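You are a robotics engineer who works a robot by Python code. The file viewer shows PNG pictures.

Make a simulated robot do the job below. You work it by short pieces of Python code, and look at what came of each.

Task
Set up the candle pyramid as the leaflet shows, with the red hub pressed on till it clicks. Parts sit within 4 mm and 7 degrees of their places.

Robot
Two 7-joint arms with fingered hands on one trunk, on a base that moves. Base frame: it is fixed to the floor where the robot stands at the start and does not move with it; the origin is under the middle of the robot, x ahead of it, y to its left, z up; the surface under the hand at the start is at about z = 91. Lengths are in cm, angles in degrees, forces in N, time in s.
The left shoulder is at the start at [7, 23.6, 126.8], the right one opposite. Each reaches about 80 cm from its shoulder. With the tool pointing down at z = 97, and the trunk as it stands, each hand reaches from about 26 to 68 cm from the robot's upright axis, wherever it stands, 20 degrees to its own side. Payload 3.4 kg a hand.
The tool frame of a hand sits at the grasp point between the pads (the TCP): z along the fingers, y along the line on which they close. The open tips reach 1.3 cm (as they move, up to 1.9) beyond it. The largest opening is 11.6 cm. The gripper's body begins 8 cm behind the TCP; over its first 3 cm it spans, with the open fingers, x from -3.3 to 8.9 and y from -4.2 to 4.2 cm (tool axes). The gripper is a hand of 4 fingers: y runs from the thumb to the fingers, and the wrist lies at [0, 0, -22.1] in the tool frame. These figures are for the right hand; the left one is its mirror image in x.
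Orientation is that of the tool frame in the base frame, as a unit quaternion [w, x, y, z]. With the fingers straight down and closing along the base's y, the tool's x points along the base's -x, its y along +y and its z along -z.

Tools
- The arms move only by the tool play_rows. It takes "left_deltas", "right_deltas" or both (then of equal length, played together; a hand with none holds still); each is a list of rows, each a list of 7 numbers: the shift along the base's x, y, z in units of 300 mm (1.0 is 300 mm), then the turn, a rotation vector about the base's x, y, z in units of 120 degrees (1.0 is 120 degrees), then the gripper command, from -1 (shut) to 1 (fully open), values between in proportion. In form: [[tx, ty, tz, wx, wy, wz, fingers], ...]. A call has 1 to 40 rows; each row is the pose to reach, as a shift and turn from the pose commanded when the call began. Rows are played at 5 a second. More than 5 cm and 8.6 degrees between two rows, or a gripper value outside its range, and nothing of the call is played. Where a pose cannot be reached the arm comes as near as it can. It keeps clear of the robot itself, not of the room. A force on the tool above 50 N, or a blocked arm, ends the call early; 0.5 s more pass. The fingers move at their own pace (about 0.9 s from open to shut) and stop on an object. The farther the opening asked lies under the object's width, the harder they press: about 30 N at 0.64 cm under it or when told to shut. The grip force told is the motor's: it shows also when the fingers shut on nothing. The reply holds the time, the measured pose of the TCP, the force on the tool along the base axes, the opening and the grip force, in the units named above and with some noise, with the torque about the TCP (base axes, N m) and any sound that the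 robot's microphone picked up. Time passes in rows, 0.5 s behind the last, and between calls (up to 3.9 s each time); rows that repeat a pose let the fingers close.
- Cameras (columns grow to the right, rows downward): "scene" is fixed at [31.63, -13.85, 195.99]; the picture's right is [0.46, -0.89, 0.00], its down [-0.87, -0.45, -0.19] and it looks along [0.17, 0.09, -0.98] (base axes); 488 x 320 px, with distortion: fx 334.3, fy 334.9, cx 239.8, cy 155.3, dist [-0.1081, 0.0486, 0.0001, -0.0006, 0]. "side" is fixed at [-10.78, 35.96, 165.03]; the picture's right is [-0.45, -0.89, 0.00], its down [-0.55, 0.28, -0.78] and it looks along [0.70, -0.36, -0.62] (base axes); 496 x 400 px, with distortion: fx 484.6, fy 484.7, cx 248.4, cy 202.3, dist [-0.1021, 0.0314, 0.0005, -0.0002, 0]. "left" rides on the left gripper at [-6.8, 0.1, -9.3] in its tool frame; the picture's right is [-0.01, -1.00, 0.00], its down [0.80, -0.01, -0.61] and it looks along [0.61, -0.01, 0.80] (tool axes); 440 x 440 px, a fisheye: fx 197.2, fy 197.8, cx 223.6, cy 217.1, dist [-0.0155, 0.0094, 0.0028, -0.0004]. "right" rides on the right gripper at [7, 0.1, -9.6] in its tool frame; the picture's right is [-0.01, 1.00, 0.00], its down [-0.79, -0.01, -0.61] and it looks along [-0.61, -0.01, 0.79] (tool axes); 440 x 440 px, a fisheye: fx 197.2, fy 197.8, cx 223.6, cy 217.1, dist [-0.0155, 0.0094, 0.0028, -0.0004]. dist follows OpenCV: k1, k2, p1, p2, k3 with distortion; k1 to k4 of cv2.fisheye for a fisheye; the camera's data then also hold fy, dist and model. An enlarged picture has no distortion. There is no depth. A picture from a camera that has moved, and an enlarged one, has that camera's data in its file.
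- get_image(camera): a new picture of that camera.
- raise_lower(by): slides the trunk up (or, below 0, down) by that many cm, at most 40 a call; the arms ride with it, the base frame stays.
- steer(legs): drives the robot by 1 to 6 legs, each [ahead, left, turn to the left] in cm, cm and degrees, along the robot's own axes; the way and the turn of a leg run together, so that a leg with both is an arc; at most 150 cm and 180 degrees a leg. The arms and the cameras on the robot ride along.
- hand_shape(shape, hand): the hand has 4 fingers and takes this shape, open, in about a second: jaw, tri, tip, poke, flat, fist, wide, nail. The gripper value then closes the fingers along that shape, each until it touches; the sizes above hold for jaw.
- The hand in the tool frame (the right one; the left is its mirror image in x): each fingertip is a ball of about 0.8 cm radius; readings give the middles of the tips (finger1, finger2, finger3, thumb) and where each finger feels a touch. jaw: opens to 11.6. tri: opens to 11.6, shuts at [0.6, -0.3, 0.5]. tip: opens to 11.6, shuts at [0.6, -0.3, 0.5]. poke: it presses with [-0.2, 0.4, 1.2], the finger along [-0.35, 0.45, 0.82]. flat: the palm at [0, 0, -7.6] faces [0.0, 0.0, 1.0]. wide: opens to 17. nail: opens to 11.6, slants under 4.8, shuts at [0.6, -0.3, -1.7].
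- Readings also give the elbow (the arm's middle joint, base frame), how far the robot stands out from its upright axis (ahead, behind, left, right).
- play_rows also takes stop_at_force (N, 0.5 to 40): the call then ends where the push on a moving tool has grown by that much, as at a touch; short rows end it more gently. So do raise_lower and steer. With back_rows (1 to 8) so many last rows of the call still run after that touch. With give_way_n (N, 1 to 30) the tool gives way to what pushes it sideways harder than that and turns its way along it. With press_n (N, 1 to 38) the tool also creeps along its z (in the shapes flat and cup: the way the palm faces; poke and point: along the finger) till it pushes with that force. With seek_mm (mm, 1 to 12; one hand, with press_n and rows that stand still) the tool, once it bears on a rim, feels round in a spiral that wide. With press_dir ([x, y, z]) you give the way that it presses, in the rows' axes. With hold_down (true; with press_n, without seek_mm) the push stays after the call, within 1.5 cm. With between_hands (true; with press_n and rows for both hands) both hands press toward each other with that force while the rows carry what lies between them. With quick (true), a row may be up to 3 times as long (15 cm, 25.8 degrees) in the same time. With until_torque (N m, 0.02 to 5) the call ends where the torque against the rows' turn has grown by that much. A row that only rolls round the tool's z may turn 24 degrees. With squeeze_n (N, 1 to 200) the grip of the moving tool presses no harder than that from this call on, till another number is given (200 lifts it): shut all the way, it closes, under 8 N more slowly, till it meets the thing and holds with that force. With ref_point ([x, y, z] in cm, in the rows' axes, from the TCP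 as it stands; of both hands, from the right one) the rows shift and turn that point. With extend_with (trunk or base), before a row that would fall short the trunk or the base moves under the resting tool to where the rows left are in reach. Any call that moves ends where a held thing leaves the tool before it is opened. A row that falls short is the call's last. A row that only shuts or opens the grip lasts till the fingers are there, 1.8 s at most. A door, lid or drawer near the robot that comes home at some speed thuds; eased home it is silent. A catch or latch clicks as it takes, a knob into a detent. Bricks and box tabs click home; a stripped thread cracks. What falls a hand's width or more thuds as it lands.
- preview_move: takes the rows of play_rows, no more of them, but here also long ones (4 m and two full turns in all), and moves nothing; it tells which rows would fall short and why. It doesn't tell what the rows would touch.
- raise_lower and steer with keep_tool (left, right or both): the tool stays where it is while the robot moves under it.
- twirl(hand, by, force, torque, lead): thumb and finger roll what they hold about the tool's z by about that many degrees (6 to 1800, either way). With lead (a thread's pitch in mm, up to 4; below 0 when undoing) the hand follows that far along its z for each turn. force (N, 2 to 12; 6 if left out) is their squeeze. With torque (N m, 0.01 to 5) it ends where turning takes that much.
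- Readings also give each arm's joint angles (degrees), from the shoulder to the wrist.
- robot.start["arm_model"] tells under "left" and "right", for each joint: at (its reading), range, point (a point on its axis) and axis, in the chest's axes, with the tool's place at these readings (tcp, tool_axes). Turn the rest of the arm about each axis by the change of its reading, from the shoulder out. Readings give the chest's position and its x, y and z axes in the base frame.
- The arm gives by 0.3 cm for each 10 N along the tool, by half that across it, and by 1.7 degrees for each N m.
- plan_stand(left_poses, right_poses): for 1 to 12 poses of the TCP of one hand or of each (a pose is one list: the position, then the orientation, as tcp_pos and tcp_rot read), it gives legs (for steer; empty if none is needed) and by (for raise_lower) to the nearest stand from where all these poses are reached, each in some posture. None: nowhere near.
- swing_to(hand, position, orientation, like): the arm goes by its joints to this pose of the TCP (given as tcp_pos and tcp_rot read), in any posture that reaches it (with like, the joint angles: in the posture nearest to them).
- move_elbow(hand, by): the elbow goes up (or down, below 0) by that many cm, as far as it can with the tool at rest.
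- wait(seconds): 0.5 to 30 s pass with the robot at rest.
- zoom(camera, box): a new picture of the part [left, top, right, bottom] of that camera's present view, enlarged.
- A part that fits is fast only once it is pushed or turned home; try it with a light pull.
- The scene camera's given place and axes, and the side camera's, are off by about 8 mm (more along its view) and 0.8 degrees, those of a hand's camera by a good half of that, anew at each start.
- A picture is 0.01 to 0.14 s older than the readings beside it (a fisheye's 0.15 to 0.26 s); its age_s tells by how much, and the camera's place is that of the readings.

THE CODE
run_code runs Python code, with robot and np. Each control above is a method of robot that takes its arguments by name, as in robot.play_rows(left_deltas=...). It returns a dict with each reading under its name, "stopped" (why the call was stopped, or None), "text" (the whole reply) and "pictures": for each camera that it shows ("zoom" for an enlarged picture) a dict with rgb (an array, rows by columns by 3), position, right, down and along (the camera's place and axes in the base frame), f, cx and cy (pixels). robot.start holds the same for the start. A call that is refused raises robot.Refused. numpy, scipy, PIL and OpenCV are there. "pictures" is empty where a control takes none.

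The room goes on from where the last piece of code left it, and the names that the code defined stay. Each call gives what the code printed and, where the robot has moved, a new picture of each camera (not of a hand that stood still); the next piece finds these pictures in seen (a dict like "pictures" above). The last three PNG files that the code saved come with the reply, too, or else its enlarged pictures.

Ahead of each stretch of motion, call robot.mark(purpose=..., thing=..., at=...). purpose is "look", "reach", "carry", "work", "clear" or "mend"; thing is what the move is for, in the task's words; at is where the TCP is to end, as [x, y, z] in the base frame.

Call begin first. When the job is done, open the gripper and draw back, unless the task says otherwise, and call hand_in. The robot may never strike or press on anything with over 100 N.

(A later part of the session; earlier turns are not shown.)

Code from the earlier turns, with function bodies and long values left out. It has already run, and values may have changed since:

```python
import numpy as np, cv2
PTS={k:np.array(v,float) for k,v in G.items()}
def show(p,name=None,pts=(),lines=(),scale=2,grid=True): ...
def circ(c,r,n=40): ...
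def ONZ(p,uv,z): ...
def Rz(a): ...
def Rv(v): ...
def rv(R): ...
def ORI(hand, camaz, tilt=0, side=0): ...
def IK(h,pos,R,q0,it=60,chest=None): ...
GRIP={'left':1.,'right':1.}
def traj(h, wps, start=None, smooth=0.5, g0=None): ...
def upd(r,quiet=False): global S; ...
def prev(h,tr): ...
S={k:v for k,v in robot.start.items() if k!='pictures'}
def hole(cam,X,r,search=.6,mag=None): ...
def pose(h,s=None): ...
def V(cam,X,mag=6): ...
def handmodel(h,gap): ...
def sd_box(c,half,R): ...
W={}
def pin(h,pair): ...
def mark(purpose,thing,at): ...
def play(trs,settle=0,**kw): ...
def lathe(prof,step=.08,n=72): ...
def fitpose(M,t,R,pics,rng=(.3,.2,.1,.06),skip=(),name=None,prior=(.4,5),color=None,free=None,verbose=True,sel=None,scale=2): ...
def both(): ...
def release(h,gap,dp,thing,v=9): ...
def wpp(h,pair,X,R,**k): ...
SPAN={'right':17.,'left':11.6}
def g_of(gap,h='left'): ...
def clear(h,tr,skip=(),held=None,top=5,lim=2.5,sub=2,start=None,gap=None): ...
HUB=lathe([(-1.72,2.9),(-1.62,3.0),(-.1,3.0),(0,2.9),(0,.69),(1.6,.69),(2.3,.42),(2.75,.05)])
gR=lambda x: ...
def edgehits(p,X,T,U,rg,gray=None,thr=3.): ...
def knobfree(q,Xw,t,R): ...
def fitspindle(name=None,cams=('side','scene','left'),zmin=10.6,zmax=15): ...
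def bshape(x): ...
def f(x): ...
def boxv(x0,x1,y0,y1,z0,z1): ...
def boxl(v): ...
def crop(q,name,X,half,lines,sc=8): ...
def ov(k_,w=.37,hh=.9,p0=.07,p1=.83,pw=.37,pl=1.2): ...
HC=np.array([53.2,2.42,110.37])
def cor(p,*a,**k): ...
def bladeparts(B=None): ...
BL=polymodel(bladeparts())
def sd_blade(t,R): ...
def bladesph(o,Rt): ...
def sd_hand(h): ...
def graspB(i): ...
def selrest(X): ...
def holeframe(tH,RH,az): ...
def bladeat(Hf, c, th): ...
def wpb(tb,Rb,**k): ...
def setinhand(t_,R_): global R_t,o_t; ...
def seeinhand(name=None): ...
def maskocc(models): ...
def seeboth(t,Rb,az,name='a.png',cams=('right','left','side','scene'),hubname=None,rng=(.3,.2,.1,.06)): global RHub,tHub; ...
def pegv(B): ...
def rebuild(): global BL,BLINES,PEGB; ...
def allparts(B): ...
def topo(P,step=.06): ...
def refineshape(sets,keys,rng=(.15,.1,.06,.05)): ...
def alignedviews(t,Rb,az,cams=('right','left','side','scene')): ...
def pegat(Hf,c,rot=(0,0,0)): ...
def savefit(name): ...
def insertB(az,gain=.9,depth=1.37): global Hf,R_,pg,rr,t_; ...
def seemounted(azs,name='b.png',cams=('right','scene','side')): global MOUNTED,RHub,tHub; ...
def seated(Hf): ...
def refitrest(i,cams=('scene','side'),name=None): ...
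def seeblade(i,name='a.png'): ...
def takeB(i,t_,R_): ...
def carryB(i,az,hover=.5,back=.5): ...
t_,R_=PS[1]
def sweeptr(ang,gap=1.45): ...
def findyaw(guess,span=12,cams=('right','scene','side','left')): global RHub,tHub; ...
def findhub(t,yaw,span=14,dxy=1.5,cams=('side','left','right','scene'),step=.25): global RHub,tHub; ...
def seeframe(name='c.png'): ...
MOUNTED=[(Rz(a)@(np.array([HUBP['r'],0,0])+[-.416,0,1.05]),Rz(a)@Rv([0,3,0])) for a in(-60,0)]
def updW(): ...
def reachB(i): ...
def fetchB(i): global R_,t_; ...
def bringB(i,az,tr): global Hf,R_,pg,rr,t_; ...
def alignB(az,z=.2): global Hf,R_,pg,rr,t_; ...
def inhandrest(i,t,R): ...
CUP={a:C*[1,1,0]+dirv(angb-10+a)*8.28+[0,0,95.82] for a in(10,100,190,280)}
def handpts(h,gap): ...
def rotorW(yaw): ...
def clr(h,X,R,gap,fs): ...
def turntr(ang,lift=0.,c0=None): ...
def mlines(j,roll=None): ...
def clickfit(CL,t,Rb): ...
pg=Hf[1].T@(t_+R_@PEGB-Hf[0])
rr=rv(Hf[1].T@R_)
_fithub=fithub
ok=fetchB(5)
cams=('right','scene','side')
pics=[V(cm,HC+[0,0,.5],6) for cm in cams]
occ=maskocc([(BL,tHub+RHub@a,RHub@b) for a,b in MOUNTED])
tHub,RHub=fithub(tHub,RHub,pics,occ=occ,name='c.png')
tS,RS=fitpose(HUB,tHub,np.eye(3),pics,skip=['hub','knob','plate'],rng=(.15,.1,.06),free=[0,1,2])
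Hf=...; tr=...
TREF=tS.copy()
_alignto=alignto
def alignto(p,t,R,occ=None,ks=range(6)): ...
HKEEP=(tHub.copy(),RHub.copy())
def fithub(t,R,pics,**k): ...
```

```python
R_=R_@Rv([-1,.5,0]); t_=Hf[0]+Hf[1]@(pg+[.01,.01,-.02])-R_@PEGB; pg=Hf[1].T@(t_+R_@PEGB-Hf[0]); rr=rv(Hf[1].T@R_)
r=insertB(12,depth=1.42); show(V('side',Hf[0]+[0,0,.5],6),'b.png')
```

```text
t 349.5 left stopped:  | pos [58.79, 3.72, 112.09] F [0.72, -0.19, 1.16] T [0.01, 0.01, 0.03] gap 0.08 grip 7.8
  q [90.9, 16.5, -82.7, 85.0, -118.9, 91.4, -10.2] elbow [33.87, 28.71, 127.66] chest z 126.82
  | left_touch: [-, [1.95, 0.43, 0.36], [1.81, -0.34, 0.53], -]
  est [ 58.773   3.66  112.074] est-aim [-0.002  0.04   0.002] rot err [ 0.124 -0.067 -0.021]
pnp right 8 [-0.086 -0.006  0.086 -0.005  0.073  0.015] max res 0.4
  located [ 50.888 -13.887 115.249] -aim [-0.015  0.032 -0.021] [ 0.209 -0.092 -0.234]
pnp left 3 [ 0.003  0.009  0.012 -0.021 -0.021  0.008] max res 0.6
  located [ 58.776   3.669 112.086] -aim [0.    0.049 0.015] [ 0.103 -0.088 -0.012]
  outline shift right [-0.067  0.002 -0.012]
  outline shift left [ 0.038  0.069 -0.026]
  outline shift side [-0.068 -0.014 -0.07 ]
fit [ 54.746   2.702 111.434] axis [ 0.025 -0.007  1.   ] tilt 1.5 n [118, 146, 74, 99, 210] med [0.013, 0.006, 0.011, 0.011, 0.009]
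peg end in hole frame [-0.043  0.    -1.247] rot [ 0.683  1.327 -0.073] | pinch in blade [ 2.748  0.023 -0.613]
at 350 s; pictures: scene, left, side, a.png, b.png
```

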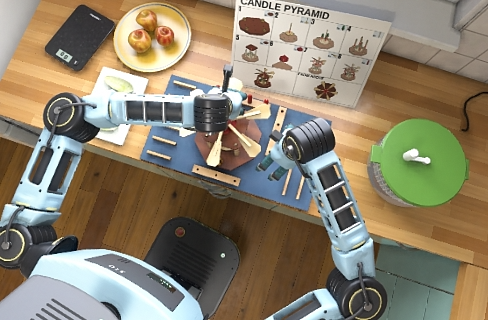

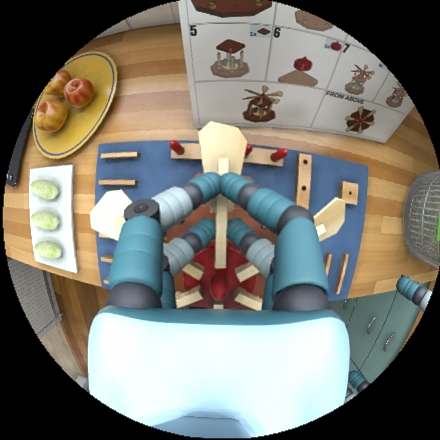

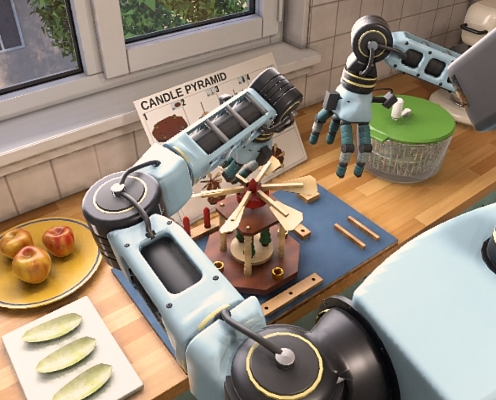

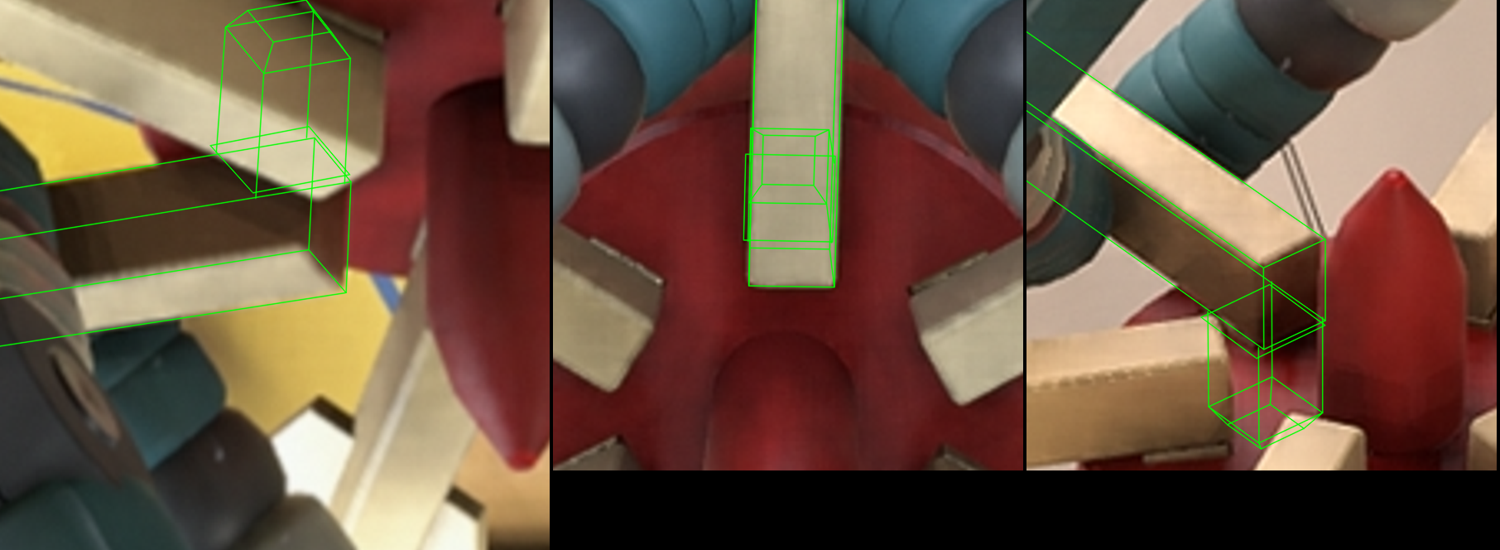

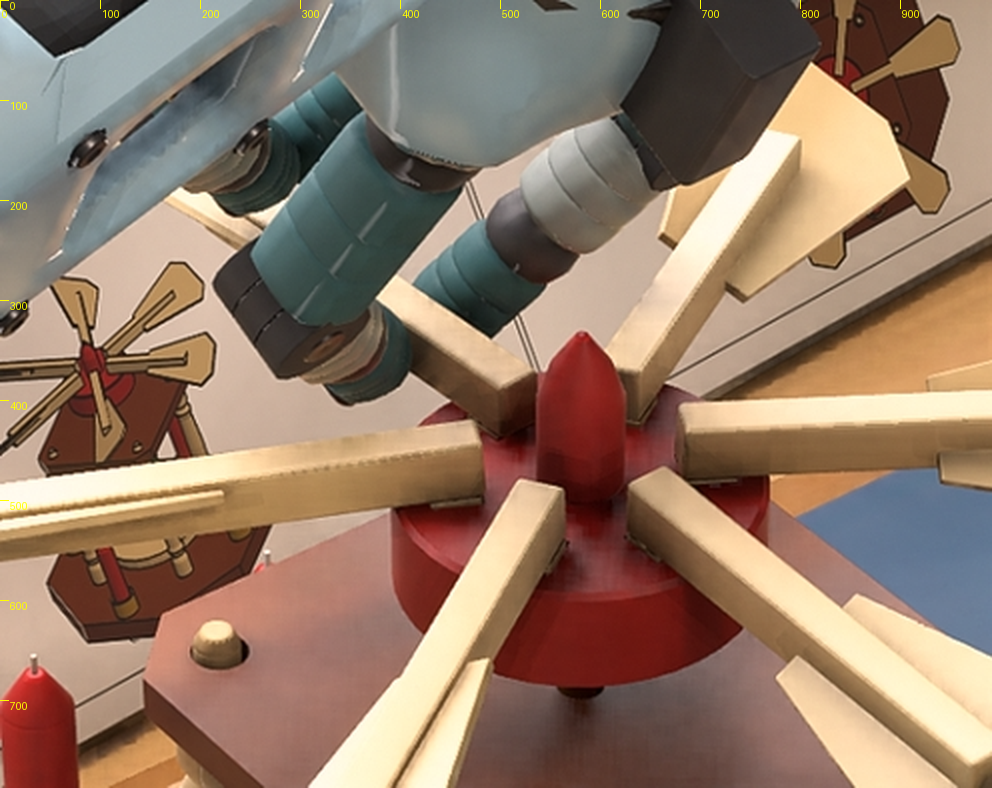

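```python
import inspect
print(pose('left'), GRIP)
seated(Hf); r=release('left',2.0,[0,0,4.2],'sixth blade'); both(); seemounted([5],'b.png'); updW()
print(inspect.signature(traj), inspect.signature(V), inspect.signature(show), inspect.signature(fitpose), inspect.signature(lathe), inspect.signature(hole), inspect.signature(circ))
```

```text
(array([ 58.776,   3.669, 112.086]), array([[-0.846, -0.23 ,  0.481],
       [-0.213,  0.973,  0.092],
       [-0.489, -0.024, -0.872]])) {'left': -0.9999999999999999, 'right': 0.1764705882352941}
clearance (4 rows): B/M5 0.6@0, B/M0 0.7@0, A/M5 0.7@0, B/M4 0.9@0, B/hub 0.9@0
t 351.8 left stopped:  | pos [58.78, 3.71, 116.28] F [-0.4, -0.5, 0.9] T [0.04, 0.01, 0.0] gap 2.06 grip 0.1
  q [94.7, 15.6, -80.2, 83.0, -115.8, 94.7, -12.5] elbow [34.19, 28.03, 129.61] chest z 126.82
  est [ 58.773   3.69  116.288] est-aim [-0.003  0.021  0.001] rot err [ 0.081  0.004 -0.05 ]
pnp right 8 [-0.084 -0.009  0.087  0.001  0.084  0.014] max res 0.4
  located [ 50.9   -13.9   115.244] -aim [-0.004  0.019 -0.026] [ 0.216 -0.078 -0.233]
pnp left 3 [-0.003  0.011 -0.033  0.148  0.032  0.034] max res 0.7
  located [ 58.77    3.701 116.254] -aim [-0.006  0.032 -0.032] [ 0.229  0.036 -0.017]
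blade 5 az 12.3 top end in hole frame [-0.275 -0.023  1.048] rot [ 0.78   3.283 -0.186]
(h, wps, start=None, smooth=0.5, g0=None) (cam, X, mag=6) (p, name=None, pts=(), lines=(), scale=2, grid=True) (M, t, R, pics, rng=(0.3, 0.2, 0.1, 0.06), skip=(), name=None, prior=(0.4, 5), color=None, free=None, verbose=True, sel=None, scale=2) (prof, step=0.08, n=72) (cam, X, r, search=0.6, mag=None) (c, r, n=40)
at 352 s; pictures: scene, left, side, b.png
```

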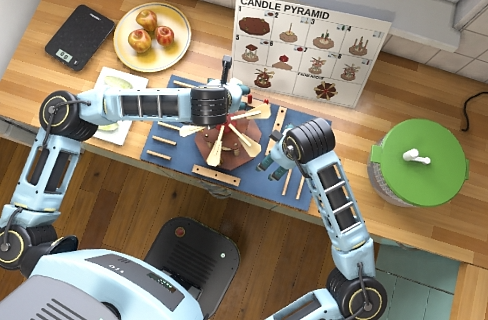

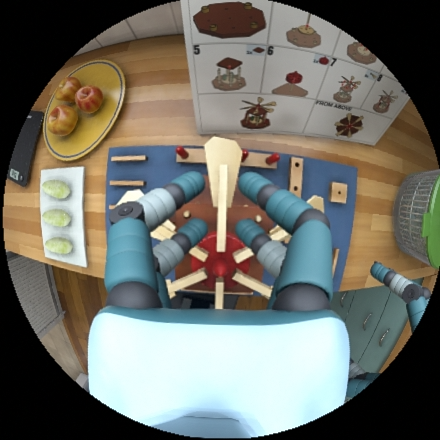

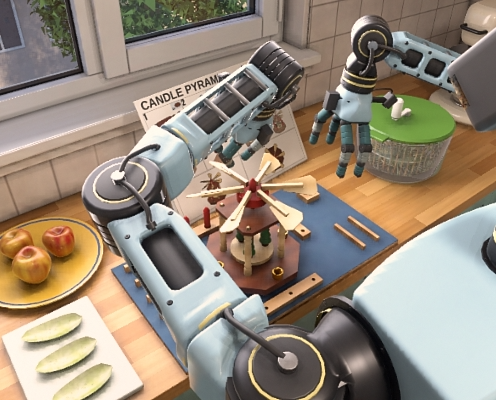

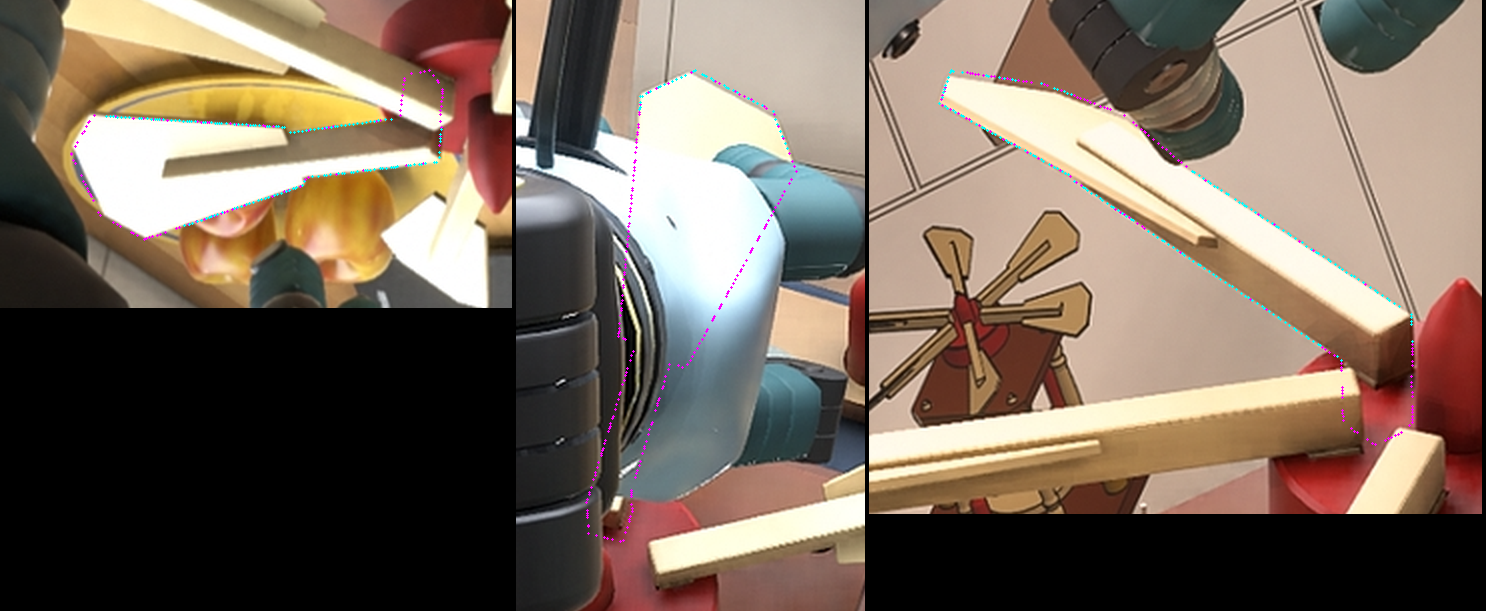

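```python
from PIL import Image
print(CUP, {k:PTS[k] for k in PTS}, SPAN)
def tile(pics,name,pts=()):
    ims=[]
    for p in pics:
        show(p,'tmp.png',pts=pts,scale=1,grid=False); ims.append(Image.open('tmp.png').convert('RGB'))
    Wd=sum(i.width for i in ims); Hh=max(i.height for i in ims); o=Image.new('RGB',(Wd,Hh)); x=0
    for i in ims: o.paste(i,(x,0)); x+=i.width
    o.save(name); savefit(name)
KK={1:(65.0,12.0),2:(65.9,6.9),3:(66.8,1.8),4:(67.75,-3.35)}
pl=V('left',np.array([66.3,4.3,96]),3)
show(pl,'a.png',pts=[np.array([*KK[k],98.85]) for k in KK])
pr=V('right',np.array([58,2.3,96]),1.6)
show(pr,'b.png',pts=[np.array([*KK[k],98.85]) for k in KK]+[CUP[k] for k in CUP])
z=robot.zoom(camera='left',box=[180,0,400,150]); Image.fromarray(z['pictures']['zoom']['rgb']).resize((1100,750)).save('c.png')
```

```text
{10: array([61.394,  3.857, 95.82 ]), 100: array([51.791, 10.557, 95.82 ]), 190: array([45.091,  0.953, 95.82 ]), 280: array([54.695, -5.746, 95.82 ])} {'c': array([53.243,  2.405, 94.363]), 'fr': array([58.108, -0.995, 94.361]), 'fl': array([56.636,  7.266, 94.364]), 'nl': array([48.379,  5.792, 94.356]), 'nr': array([49.849, -2.468, 94.363]), 'pc': array([ 50.005, -22.118,  93.969]), 'pnr': array([ 46.611, -26.991,  93.972]), 'pnl': array([ 45.139, -18.719,  93.962]), 'pfl': array([ 53.399, -17.249,  93.968]), 'pfr': array([ 54.888, -25.526,  93.948]), 't1': array([ 65.362, -22.338,  94.987]), 't2': array([ 69.091, -19.225,  94.959]), 't3': array([ 64.52 , -17.573,  94.986]), 'treeL': array([40.113,  6.049, 98.219]), 'treeM': array([41.157,  0.161, 98.248]), 'treeR': array([42.196, -5.746, 98.271]), 'P1': array([ 55.183, -11.234, 105.521]), 'P2': array([ 59.7  , -10.446, 105.568]), 'P3': array([ 64.194,  -9.618, 105.58 ]), 'P4': array([ 68.745,  -8.833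, 105.521]), 'K1': array([65.034, 12.025, 99.11 ]), 'K2': array([65.966,  6.902, 99.104]), 'K3': array([66.872,  1.804, 99.068]), 'K4': array([67.806, -3.333, 99.099]), 'uf': array([61.371,  3.849, 95.862]), 'un': array([45.075,  0.927, 95.731]), 'hub': array([ 47.413, -12.271,  93.282]), 'r1a': array([ 62.004, -17.856, 112.512]), 'r2a': array([ 65.425, -17.549, 113.815]), 'r3a': array([ 65.855, -21.956, 113.82 ]), 'r4a': array([ 62.441, -22.397, 112.487]), 'l1a': array([ 46.828,  26.619, 116.317]), 'l2a': array([ 43.142,  26.559, 116.291]), 'l3a': array([ 43.177,  13.366, 116.35 ]), 'l4a': array([ 46.904,  13.364, 116.407]), 'hubtip': array([ 47.975, -12.455,  96.552]), 'q4': array([68.76 , -8.832, 93.364]), 'q3': array([64.231, -9.636, 93.361]), 'q1': array([ 55.175, -11.247,  93.365]), 'q2': array([ 59.706, -10.436,  93.366]), 'sh': array([ 66.343, -19.715,  93.36 ]), 'a1': array([40.117,  6.067, 92.964]), 'a2': array([41.166,  0.173, 92.968]), 'a3': array([42.217, -5.737, 92.962])} {'right': 17.0, 'left': 11.6}
at 352 s; pictures: a.png, b.png, c.png
```

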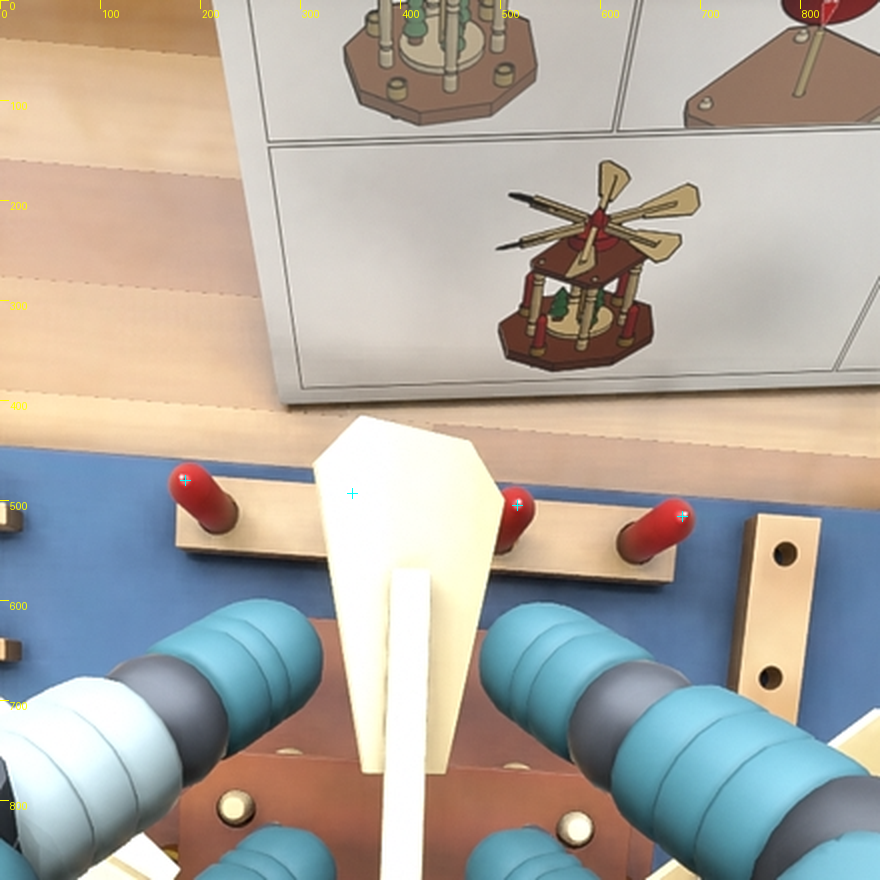

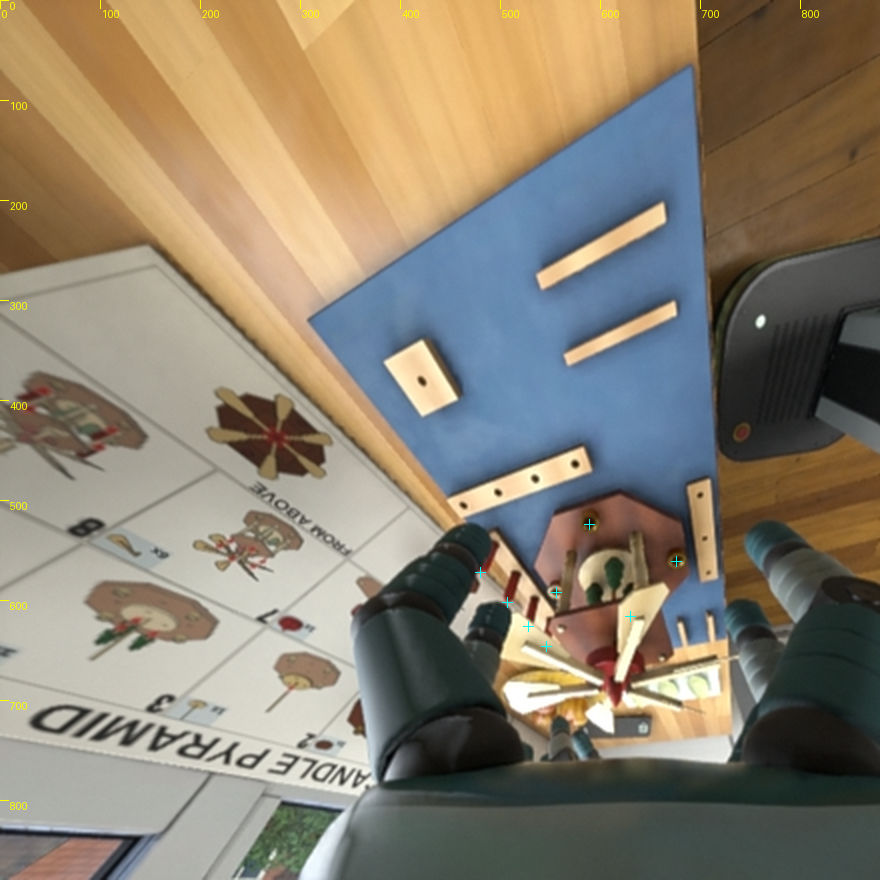

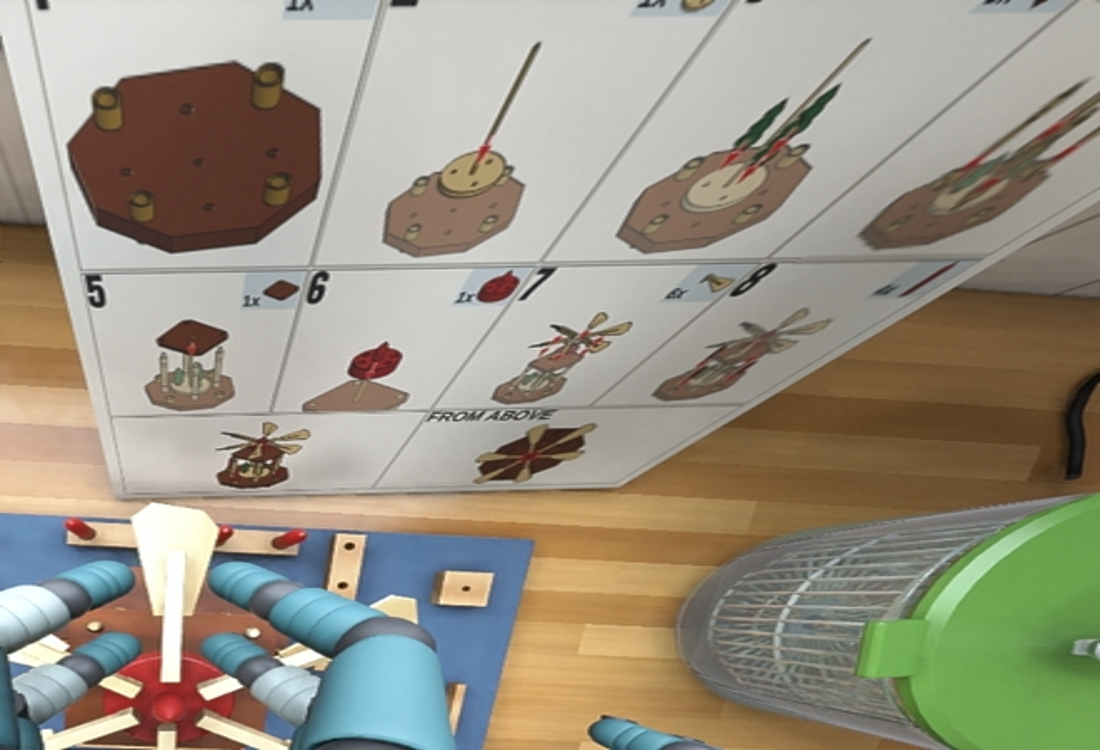

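```python
print(W.keys())
print(pin('left','B'),pin('left','A'),pin('right','B'))
print(ORI('left',100,50)); print(ORI('right',262,50))
```

```text
dict_keys(['mat', 'base', 'cup10', 'cup100', 'cup190', 'cup280', 'disc', 'K1', 'K2', 'K3', 'K4', 'leaflet', 'spinner', 'fruit', 'track', 'T270', 'T150', 'T30', 'Pnl', 'Pnr', 'Pfl', 'Pfr', 'plate', 'prack', 'bar1', 'bar2', 'hub', 'knob', 'rhand', 'M0', 'M1', 'M2', 'M3', 'M4', 'M5'])
[1.88 0.   0.47] [-1.88  0.    0.47] [-1.88  0.    0.47]
[[ 0.112 -0.985  0.133]
 [-0.633 -0.174 -0.754]
 [ 0.766 -0.    -0.643]]
[[-0.089 -0.99   0.107]
 [-0.637  0.139  0.759]
 [-0.766 -0.    -0.643]]
at 352 s; pictures: none, as the robot has not moved
```

```python
kc=(np.array(KK[1])+KK[4])/2
p=V('left',np.array([66.3,4.3,96]),3)
for uv in [(177,545),(675,580),(217,515),(640,542)]:
    print(ONZ(p,uv,93.36))
print(IK('left',*pose('left'),S['left_joints'] if 'left_joints' in S else [94.7, 15.6, -80.2, 83.0, -115.8, 94.7, -12.5]))
print([k for k in S.keys()])
print({k:len(v) for k,v in handmodel('left',3).items()})
```

```text
[63.564 13.26  93.36 ]
[66.847 -5.071 93.36 ]
[64.974 12.057 93.36 ]
[67.858 -3.413 93.36 ]
(array([  94.33 ,   15.304,  -80.075,   81.839, -116.123,   94.419,  -13.283]), np.float64(0.007698192829823328))
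['stopped', 'text', 'time', 'left_tcp_pos', 'left_tcp_rot', 'left_contact_force', 'left_wrist_torque', 'left_finger_gap', 'left_gripper_force', 'left_shape', 'left_fingertips', 'left_joint angles', 'left_elbow', 'right_tcp_pos', 'right_tcp_rot', 'right_contact_force', 'right_wrist_torque', 'right_finger_gap', 'right_gripper_force', 'right_shape', 'right_fingertips', 'right_joint angles', 'right_elbow', 'trunk travel left (down, up)', 'robot x, y, heading', 'stands out', 'chest position', 'chest axes', 'arm_model', "right joints allow a turn about the tool's z of", 'left_mean force', 'right_mean force', 'right_touch', 'stopped in row 7 (right hand)', 'stopped in row 13 (right hand)', "left joints allow a turn about the tool's z of", 'left_touch', 'heard', 'stopped in row 6 (right hand)', 'stopped in row 3 (left hand)']
{'palm': 128, 'block': 16, 'cam': 25, 'wrist': 8, 'A': 28, 'B': 28}
at 352 s; pictures: 2998_zoom.png
```

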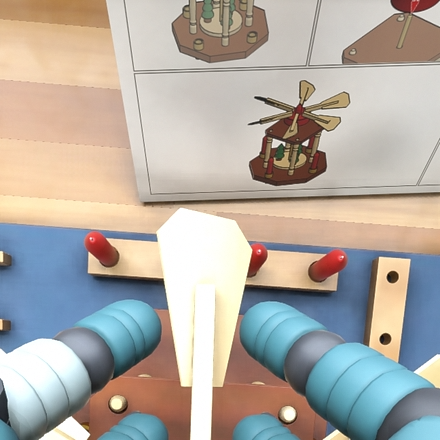

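```python
W['krack']=sd_box([66.38,4.33,92.7],[1.3,9.35,.68],Rz(10.15))
def fsx(*skip): return [(w,f) for w,f in W.items() if w not in skip and w!='rhand']
qL=np.array(S['left_joint angles']); qR=np.array(S['right_joint angles'])
def reach(h,X,R,dx=0,dz=0):
    p=np.array(X,float)-R@pin(h,'B')-[dx,0,dz]; best=9
    for q0 in ([qL] if h=='left' else [qR]):
        q,e=IK(h,p,R,q0,it=120); 
    return np.round(q).astype(int),round(float(e),2)
for al in (42,46,50):
  print('tilt',al)
  for h,k,ps,sk in [('left',1,(90,100,110),()),('left',2,(100,110,120),('K1',)),('right',4,(230,240,250,260),()),('right',3,(235,245,255),('K4',))]:
    for psi in ps:
        R=ORI(h,psi,al); X=np.array([*KK[k],97.25])
        print(' ',h,'K%d'%k,psi,clr(h,X,R,3.0,fsx('K%d'%k,*sk)),clr(h,X,R,3.0,fsx('K%d'%k,'krack',*sk)),clr(h,X+[0,0,2.5],R,1.4,fsx('K%d'%k,*sk)),reach(h,X,R))
```

```text
tilt 42
  left K1 90 (1.3, 'A/krack') (1.8, 'A/mat') (3.2, 'A/krack') (array([ 71,  10, -44,  13, -93,  81,  -7]), 1.37)
  left K1 100 (1.3, 'A/krack') (1.8, 'A/mat') (3.2, 'A/krack') (array([ 64,  17, -45,  31, -92,  76,   9]), 0.0)
  left K1 110 (1.3, 'A/krack') (1.8, 'A/mat') (3.1, 'palm/M0') (array([ 55,  24, -43,  52, -97,  70,  27]), 0.0)
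  left K2 100 (0.8, 'A/krack') (1.0, 'A/base') (2.1, 'palm/M0') (array([ 68,   7, -45,  20, -94,  73,   8]), 0.0)
  left K2 110 (0.4, 'A/base') (0.4, 'A/base') (0.8, 'palm/M0') (array([  57,   17,  -44,   48, -101,   67,   30]), 0.0)
  left K2 120 (-0.1, 'A/base') (-0.1, 'A/base') (-0.0, 'palm/M0') (array([  53,   22,  -45,   61, -107,   61,   48]), 0.0)
  right K4 230 (0.8, 'A/prack') (0.8, 'A/prack') (-0.4, 'palm/M4') (array([  56,   18,  -55,   61, -113,   53,   67]), 0.01)
  right K4 240 (0.8, 'A/prack') (0.8, 'A/prack') (0.3, 'palm/M4') (array([  59,   15,  -52,   50, -104,   57,   47]), 0.0)
  right K4 250 (0.8, 'A/prack') (0.8, 'A/prack') (1.7, 'palm/M4') (array([ 65,   8, -50,  31, -96,  63,  26]), 0.0)
  right K4 260 (0.9, 'A/prack') (0.9, 'A/prack') (2.9, 'palm/M4') (array([ 74,  -1, -52,   8, -88,  68,   5]), 1.23)
  right K3 235 (-2.0, 'wrist/M4') (-2.0, 'wrist/M4') (-3.3, 'wrist/M4') (array([  58,   12,  -56,   56, -113,   53,   63]), 0.01)
  right K3 245 (-0.8, 'wrist/M4') (-0.8, 'wrist/M4') (-1.6, 'wrist/M4') (array([  61,    7,  -53,   44, -104,   58,   43]), 0.0)
  right K3 255 (0.0, 'A/base') (0.0, 'A/base') (0.2, 'wrist/M4') (array([ 72,  -5, -49,  11, -93,  63,  15]), 0.1)
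tilt 46
  left K1 90 (1.1, 'A/krack') (1.6, 'A/mat') (3.0, 'A/krack') (array([ 70,  10, -42,  13, -91,  81,  -9]), 3.46)
  left K1 100 (1.0, 'A/krack') (1.6, 'A/mat') (3.0, 'A/krack') (array([ 64,  16, -43,  28, -89,  76,   5]), 0.0)
  left K1 110 (1.1, 'A/krack') (1.6, 'A/mat') (3.0, 'A/krack') (array([ 53,  24, -41,  52, -94,  68,  24]), 0.0)
  left K2 100 (0.7, 'A/krack') (0.8, 'A/base') (2.3, 'palm/M0') (array([ 68,   7, -42,  16, -91,  73,   3]), 0.01)
  left K2 110 (0.2, 'A/base') (0.2, 'A/base') (0.9, 'palm/M0') (array([ 55,  17, -42,  48, -97,  66,  27]), 0.0)
  left K2 120 (-0.2, 'A/base') (-0.2, 'A/base') (-0.1, 'palm/M0') (array([  50,   22,  -43,   62, -104,   58,   44]), 0.0)
  right K4 230 (0.7, 'A/prack') (0.7, 'A/prack') (-0.1, 'palm/M4') (array([  54,   20,  -54,   63, -112,   49,   65]), 0.0)
  right K4 240 (0.7, 'A/prack') (0.7, 'A/prack') (0.8, 'palm/M4') (array([  57,   16,  -51,   52, -101,   54,   44]), 0.0)
  right K4 250 (0.7, 'A/prack') (0.7, 'A/prack') (2.1, 'palm/M4') (array([ 63,   9, -48,  33, -93,  62,  23]), 0.0)
  right K4 260 (0.9, 'A/prack') (0.9, 'A/prack') (3.0, 'A/krack') (array([ 73,   0, -49,   7, -85,  67,   2]), 1.27)
  right K3 235 (-0.9, 'wrist/M4') (-0.9, 'wrist/M4') (-2.5, 'wrist/M4') (array([  55,   13,  -55,   58, -112,   49,   61]), 0.0)
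  right K3 245 (-0.4, 'A/base') (-0.4, 'A/base') (-1.2, 'wrist/M4') (array([  59,    9,  -51,   46, -101,   55,   40]), 0.0)
  right K3 255 (-0.1, 'A/base') (-0.1, 'A/base') (0.7, 'wrist/M4') (array([ 70,  -4, -47,  11, -91,  62,  12]), 0.01)
tilt 50
  left K1 90 (0.8, 'A/krack') (1.4, 'A/mat') (2.7, 'A/krack') (array([ 68,  11, -40,  14, -89,  81, -10]), 3.77)
  left K1 100 (0.8, 'A/krack') (1.4, 'A/mat') (2.8, 'A/krack') (array([ 64,  15, -41,  24, -86,  76,   0]), 0.01)
  left K1 110 (0.8, 'A/krack') (1.4, 'A/mat') (2.8, 'A/krack') (array([ 52,  24, -39,  51, -90,  67,  20]), 0.0)
  left K2 100 (0.6, 'A/krack') (0.7, 'A/base') (2.5, 'A/base') (array([ 69,   6, -40,  11, -89,  73,  -2]), 0.11)
  left K2 110 (0.1, 'A/base') (0.1, 'A/base') (1.3, 'palm/M0') (array([ 54,  18, -40,  47, -94,  64,  23]), 0.0)
  left K2 120 (-0.4, 'A/base') (-0.4, 'A/base') (0.3, 'palm/M0') (array([  47,   22,  -41,   62, -102,   56,   41]), 0.0)
  right K4 230 (0.7, 'A/prack') (0.7, 'A/prack') (0.6, 'palm/M4') (array([  51,   21,  -52,   64, -110,   45,   62]), 0.0)
  right K4 240 (0.6, 'A/prack') (0.6, 'A/prack') (1.5, 'palm/M4') (array([ 54,  17, -49,  53, -98,  51,  40]), 0.0)
  right K4 250 (0.7, 'A/prack') (0.7, 'A/prack') (2.6, 'palm/M4') (array([ 61,   9, -46,  33, -90,  60,  19]), 0.0)
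  right K4 260 (0.8, 'A/prack') (0.8, 'A/prack') (2.8, 'A/krack') (array([ 71,   1, -47,   9, -83,  67,   0]), 1.36)
  right K3 235 (-0.4, 'A/base') (-0.4, 'A/base') (-1.6, 'wrist/M4') (array([  53,   14,  -53,   60, -110,   45,   59]), 0.0)
  right K3 245 (-0.4, 'A/base') (-0.4, 'A/base') (-0.5, 'wrist/M4') (array([ 57,  10, -50,  47, -98,  52,  37]), 0.0)
  right K3 255 (-0.3, 'A/base') (-0.3, 'A/base') (1.2, 'wrist/M4') (array([ 68,  -2, -45,  14, -88,  62,   9]), 0.01)
at 352 s; pictures: none, as the robot has not moved
```

```python
print(S['stands out'],S['robot x, y, heading'],S['trunk travel left (down, up)'])
for al in (46,50):
  print('tilt',al)
  for h,c,ps,dx in [('left',100,(90,100,110),0),('right',190,(205,215,225,235),0),('right',280,(265,275,285),8),('left',10,(50,55,60,65,70),8.5)]:
    for psi in ps:
        R=ORI(h,psi,al); X=np.array([*CUP[c][:2],99.45]); sk=('K1','K2','K3','K4')
        print(' ',h,c,psi,clr(h,X,R,2.8,fsx(*sk)),clr(h,X+[0,0,2.1],R,1.4,fsx(*sk)),reach(h,X,R,dx))
  for h,k,ps,sk in [('left',2,(85,90,95,100),('K1',)),('right',3,(265,275,285),('K4',))]:
    for psi in ps:
        R=ORI(h,psi,al); X=np.array([*KK[k],97.25])
        print(' ',h,'K%d'%k,psi,clr(h,X,R,3.0,fsx('K%d'%k,*sk)),clr(h,X,R,3.0,fsx('K%d'%k,'krack',*sk)),clr(h,X+[0,0,2.5],R,1.4,fsx('K%d'%k,*sk)),reach(h,X,R,8.5))
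```

```text
[62.3, 26.3, 34.8, 46.2] [-0.52, -0.13, 0.3] [-77.6, 16.4]
tilt 46
  left 100 90 (1.7, 'A/cup100') (2.6, 'palm/M0') (array([ 43,  40, -43,  83, -84,  76,  24]), 0.0)
  left 100 100 (1.7, 'A/cup100') (2.7, 'A/cup100') (array([ 38,  45, -42,  93, -88,  68,  35]), 0.0)
  left 100 110 (1.6, 'A/cup100') (2.2, 'palm/M1') (array([ 34,  48, -41, 101, -94,  60,  49]), 0.0)
  right 190 205 (1.6, 'A/base') (0.7, 'block/M2') (array([  66,   34,  -96,  127, -162,   73,  168]), 0.01)
  right 190 215 (1.5, 'A/base') (0.7, 'block/M2') (array([  49,   39,  -78,  127, -160,   66,  144]), 0.01)
  right 190 225 (1.5, 'A/base') (0.7, 'block/M2') (array([  44,   42,  -71,  126, -150,   58,  126]), 0.0)
  right 190 235 (1.0, 'B/Pnr') (0.9, 'B/plate') (array([  41,   44,  -65,  123, -137,   53,  108]), 0.0)
  right 280 265 (1.6, 'A/base') (2.3, 'palm/M3') (array([ 42,  48, -54, 103, -87,  60,  41]), 0.0)
  right 280 275 (1.6, 'A/cup280') (2.7, 'A/cup280') (array([ 45,  43, -53,  95, -82,  69,  29]), 0.0)
  right 280 285 (1.7, 'A/cup280') (2.6, 'palm/M4') (array([ 49,  38, -55,  86, -78,  78,  18]), 0.01)
  left 10 50 (1.5, 'B/Pfl') (0.9, 'block/M5') (array([ 75,   0, -67,  11, -75, 101, -28]), 0.7)
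  left 10 55 (1.1, 'B/Pfl') (1.0, 'B/plate') (array([ 72,   5, -65,  22, -74,  98, -20]), 0.0)
  left 10 60 (0.8, 'B/Pfl') (0.7, 'B/plate') (array([ 67,  13, -60,  38, -77,  94, -10]), 0.0)
  left 10 65 (0.4, 'B/Pfl') (0.4, 'B/plate') (array([ 62,  17, -56,  48, -80,  91,  -2]), 0.0)
  left 10 70 (-0.1, 'B/Pfl') (0.1, 'B/plate') (array([ 58,  21, -52,  56, -83,  88,   5]), 0.0)
  left K2 85 (0.4, 'A/krack') (1.6, 'A/mat') (2.8, 'A/krack') (array([ 55,  22, -46,  53, -87,  81,   9]), 0.0)
  left K2 90 (0.4, 'A/krack') (1.4, 'A/base') (2.8, 'A/krack') (array([ 51,  25, -45,  61, -89,  77,  16]), 0.0)
  left K2 95 (0.6, 'A/krack') (1.1, 'A/base') (2.8, 'A/base') (array([ 48,  28, -44,  67, -90,  73,  23]), 0.0)
  left K2 100 (0.7, 'A/krack') (0.8, 'A/base') (2.3, 'palm/M0') (array([ 45,  30, -44,  73, -93,  69,  30]), 0.0)
  right K3 265 (0.3, 'A/krack') (0.5, 'A/base') (1.3, 'palm/M4') (array([ 55,  17, -54,  61, -91,  66,  28]), 0.01)
  right K3 275 (0.5, 'A/krack') (1.1, 'A/base') (2.2, 'palm/M4') (array([ 60,  10, -54,  44, -87,  74,  13]), 0.0)
  right K3 285 (0.6, 'A/krack') (1.6, 'A/mat') (2.8, 'A/krack') (array([ 71,  -4, -56,  11, -81,  82, -10]), 0.4)
tilt 50
  left 100 90 (1.5, 'A/cup100') (2.5, 'A/cup100') (array([ 41,  40, -42,  82, -80,  75,  20]), 0.0)
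  left 100 100 (1.5, 'A/cup100') (2.5, 'A/cup100') (array([ 36,  45, -40,  92, -84,  65,  31]), 0.01)
  left 100 110 (1.5, 'A/cup100') (2.5, 'A/cup100') (array([ 31,  49, -39, 101, -91,  56,  45]), 0.0)
  right 190 205 (1.4, 'A/base') (1.5, 'block/M2') (array([  67,   35,  -99,  128, -162,   72,  170]), 2.93)
  right 190 215 (1.3, 'A/base') (1.4, 'block/M2') (array([  72,   40, -103,  128, -162,   58,  165]), 1.45)
  right 190 225 (1.3, 'A/base') (1.5, 'block/M2') (array([  37,   43,  -67,  127, -155,   55,  125]), 0.01)
  right 190 235 (1.1, 'B/Pnr') (1.2, 'B/plate') (array([  37,   45,  -63,  124, -140,   48,  107]), 0.01)
  right 280 265 (1.4, 'A/base') (2.5, 'A/cup280') (array([ 39,  48, -52, 102, -83,  58,  37]), 0.0)
  right 280 275 (1.4, 'A/cup280') (2.5, 'A/cup280') (array([ 43,  43, -52,  94, -78,  68,  25]), 0.0)
  right 280 285 (1.5, 'A/cup280') (2.5, 'A/cup280') (array([ 48,  38, -53,  84, -75,  77,  15]), 0.0)
  left 10 50 (1.3, 'A/base') (1.6, 'B/plate') (array([ 74,   2, -71,  13, -68, 101, -28]), 1.28)
  left 10 55 (1.2, 'B/Pfl') (1.2, 'B/plate') (array([ 73,   1, -65,  11, -73, 101, -26]), 0.36)
  left 10 60 (0.9, 'B/Pfl') (0.9, 'B/plate') (array([ 67,  11, -60,  31, -74,  96, -14]), 0.0)
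  left 10 65 (0.5, 'B/Pfl') (0.6, 'B/plate') (array([ 62,  16, -55,  44, -77,  92,  -5]), 0.0)
  left 10 70 (0.1, 'B/Pfl') (0.3, 'B/Pfl') (array([ 58,  20, -51,  53, -80,  89,   2]), 0.0)
  left K2 85 (0.2, 'A/krack') (1.4, 'A/leaflet') (2.7, 'A/krack') (array([ 54,  22, -45,  50, -84,  81,   6]), 0.0)
  left K2 90 (0.3, 'A/krack') (1.3, 'A/base') (2.7, 'A/krack') (array([ 50,  25, -43,  59, -85,  77,  13]), 0.0)
  left K2 95 (0.4, 'A/krack') (1.0, 'A/base') (2.7, 'A/krack') (array([ 46,  27, -42,  66, -87,  72,  19]), 0.01)
  left K2 100 (0.6, 'A/krack') (0.7, 'A/base') (2.5, 'A/base') (array([ 43,  30, -42,  72, -90,  68,  26]), 0.0)
  right K3 265 (0.2, 'A/krack') (0.3, 'A/base') (1.7, 'palm/M4') (array([ 53,  18, -52,  60, -88,  64,  25]), 0.0)
  right K3 275 (0.4, 'A/krack') (0.9, 'A/base') (2.6, 'A/base') (array([ 59,  10, -52,  42, -84,  74,   9]), 0.0)
  right K3 285 (0.5, 'A/krack') (1.4, 'A/mat') (2.7, 'A/krack') (array([ 70,  -3, -55,  11, -78,  82, -12]), 0.7)
at 352 s; pictures: none, as the robot has not moved
```

```python
AL=49; ZPK=97.3
RL1=ORI('left',103,AL); RR1=ORI('right',246,AL)
XK={k:np.array([*KK[k],ZPK]) for k in KK}; XK[1][:2]=[65.0,12.03]; XK[4][:2]=[67.8,-3.36]
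for h,X,R in (('left',XK[1],RL1),('right',XK[4],RR1)):
    M=handmodel(h,3); p=X-R@pin(h,'B')
    for n,v in M.items():
        P=v[:,:3]@R.T+p; j=(P[:,2]-v[:,3]).argmin(); print(h,n,'lowest',P[j],v[j,3])
W.pop('rhand',None)
SPAN['right']=11.6
gp=g_of(3.2)
trL=traj('left',[dict(p=np.array([61.5,11,115.5]),R=ORI('left',50,0),g=gp,v=12),wpp('left','B',XK[1]+[0,2.5,9],ORI('left',96,42),v=12),wpp('left','B',XK[1]+[0,.3,3.2],RL1,v=10),wpp('left','B',XK[1],RL1,v=4)])
clear('left',trL,top=7); prev('left',trL)
trR=traj('right',[wpp('right','B',[62,-13,112],ORI('right',255,28),g=gp,v=12),wpp('right','B',XK[4]+[-.5,-2.5,7],ORI('right',248,46),v=12),wpp('right','B',XK[4]+[0,-.3,3.2],RR1,v=10),wpp('right','B',XK[4],RR1,v=4)],g0=1)
clear('right',trR,top=7,start=pose('right')); prev('right',trR)
```

```text
left palm lowest [66.161 22.117 99.814] 0.8
left block lowest [ 63.934  18.426 105.205] 0.6
left cam lowest [62.325 26.73  95.328] 0.6
left wrist lowest [ 62.351  23.505 105.046] 3.4
left A lowest [62.206 13.907 94.428] 0.8
left B lowest [62.767 11.478 97.295] 0.8
right palm lowest [ 67.014 -13.484  99.814] 0.8
right block lowest [ 65.533  -9.435 105.205] 0.6
right cam lowest [ 62.369 -17.279  95.328] 0.6
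right wrist lowest [ 63.01  -14.119 105.046] 3.4
right A lowest [64.699 -4.669 94.428] 0.8
right B lowest [65.713 -2.392 97.295] 0.8
clearance (25 rows): B/K1 0.9@21, A/krack 1.0@24, B/M0 1.2@13, A/mat 1.5@24, A/K1 1.9@24, B/M5 2.5@9
25 rows; every row is in reach
clearance (19 rows): B/M4 -0.0@9, A/prack 0.7@18, B/K4 0.8@15, A/krack 1.3@18, A/mat 1.5@18, palm/M4 1.6@12, A/K4 1.9@18
19 rows; every row is in reach
at 352 s; pictures: scene, side
```

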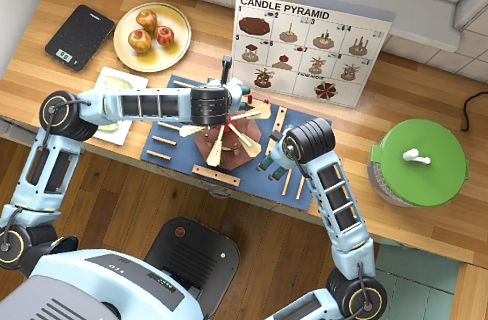

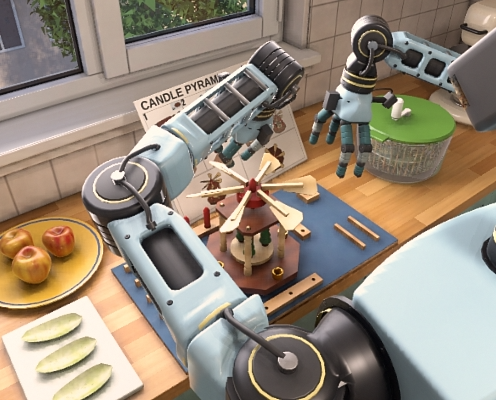

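```python
trL=traj('left',[dict(p=np.array([62,11,117]),R=ORI('left',50,0),g=gp,v=12),wpp('left','B',XK[1]+[.8,4.5,10.5],ORI('left',96,42),v=12),wpp('left','B',XK[1]+[0,.3,3.2],RL1,v=10),wpp('left','B',XK[1],RL1,v=4)])
clear('left',trL,top=7); prev('left',trL)
trR=traj('right',[wpp('right','B',[64,-14,113.5],ORI('right',256,26),g=gp,v=12),wpp('right','B',XK[4]+[1,-4,7.5],ORI('right',252,46),v=12),wpp('right','B',XK[4]+[0,-.3,3.2],RR1,v=10),wpp('right','B',XK[4],RR1,v=4)],g0=1)
clear('right',trR,top=7,start=pose('right')); prev('right',trR)
print(len(trL),len(trR))
import dis
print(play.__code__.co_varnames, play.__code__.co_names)
```

```text
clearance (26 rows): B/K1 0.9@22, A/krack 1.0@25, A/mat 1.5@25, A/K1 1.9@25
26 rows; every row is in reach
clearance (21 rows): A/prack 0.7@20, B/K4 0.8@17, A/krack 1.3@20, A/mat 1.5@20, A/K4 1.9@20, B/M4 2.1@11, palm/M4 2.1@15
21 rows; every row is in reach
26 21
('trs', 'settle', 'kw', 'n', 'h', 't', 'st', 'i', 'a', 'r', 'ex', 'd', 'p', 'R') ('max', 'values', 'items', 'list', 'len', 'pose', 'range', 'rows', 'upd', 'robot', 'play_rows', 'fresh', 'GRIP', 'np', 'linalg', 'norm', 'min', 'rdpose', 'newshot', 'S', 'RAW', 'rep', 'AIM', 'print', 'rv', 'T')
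at 352 s; pictures: scene, side
```

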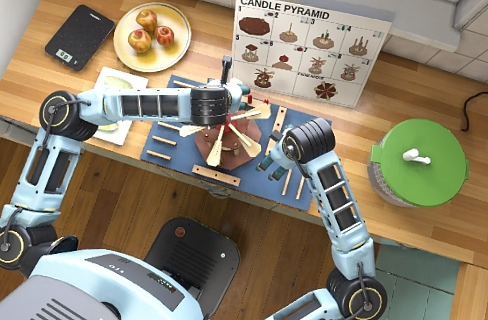

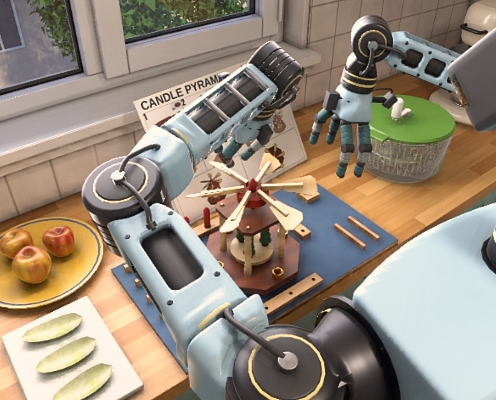

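```python
mark('reach','candles',(XK[4]-RR1@pin('right','B')))
r=robot.hand_shape(shape='jaw',hand='right'); upd(r); GRIP['right']=1.0; print(r['right_shape'],r['right_finger_gap'])
trL=traj('left',[dict(p=np.array([62,11,117]),R=ORI('left',50,0),g=gp,v=13),wpp('left','B',XK[1]+[.8,4.5,10.5],ORI('left',96,42),v=13),wpp('left','B',XK[1]+[0,.3,3.4],RL1,v=10),wpp('left','B',XK[1]+[0,0,.6],RL1,v=5)])
trR=traj('right',[wpp('right','B',[64,-14,113.5],ORI('right',256,26),g=gp,v=11),wpp('right','B',XK[4]+[1,-4,7.5],ORI('right',252,46),v=11),wpp('right','B',XK[4]+[0,-.3,3.4],RR1,v=9),wpp('right','B',XK[4]+[0,0,.6],RR1,v=5)],g0=1)
clear('left',trL); clear('right',trR)
r=play({'left':trL,'right':trR},settle=3)
```

```text
jaw 11.47
clearance (24 rows): B/K1 0.9@21, A/krack 1.4@23, A/K1 1.9@23, A/mat 2.1@23
clearance (21 rows): B/K4 0.8@18, A/prack 1.2@20, A/krack 1.7@20, A/K4 1.9@20, palm/M4 2.0@16
t 358.9 left stopped:  | pos [64.76, 13.64, 96.81] F [0.0, -0.04, -0.06] T [-0.02, -0.01, -0.03] gap 3.13 grip 0.1
  q [59.0, 22.6, -46.5, 41.0, -82.7, 71.1, 11.9] elbow [30.42, 32.32, 115.2] chest z 127.04
  est [64.685 13.56  96.852] est-aim [ 0.042 -0.018  0.062] rot err [-0.177  0.243  0.239]
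t 358.9 right stopped:  | pos [67.14, -4.69, 96.71] F [0.03, -0.06, -0.06] T [-0.01, 0.04, -0.01] gap 3.13 grip 0.0
  q [63.5, 18.8, -65.2, 47.0, -78.2, 50.8, 31.3] elbow [31.41, -30.14, 116.41] chest z 127.04
  est [67.176 -4.746 96.79 ] est-aim [0.022 0.064 0.   ] rot err [ 0.015 -0.01   0.033]
at 359 s; pictures: scene, right, left, side
```

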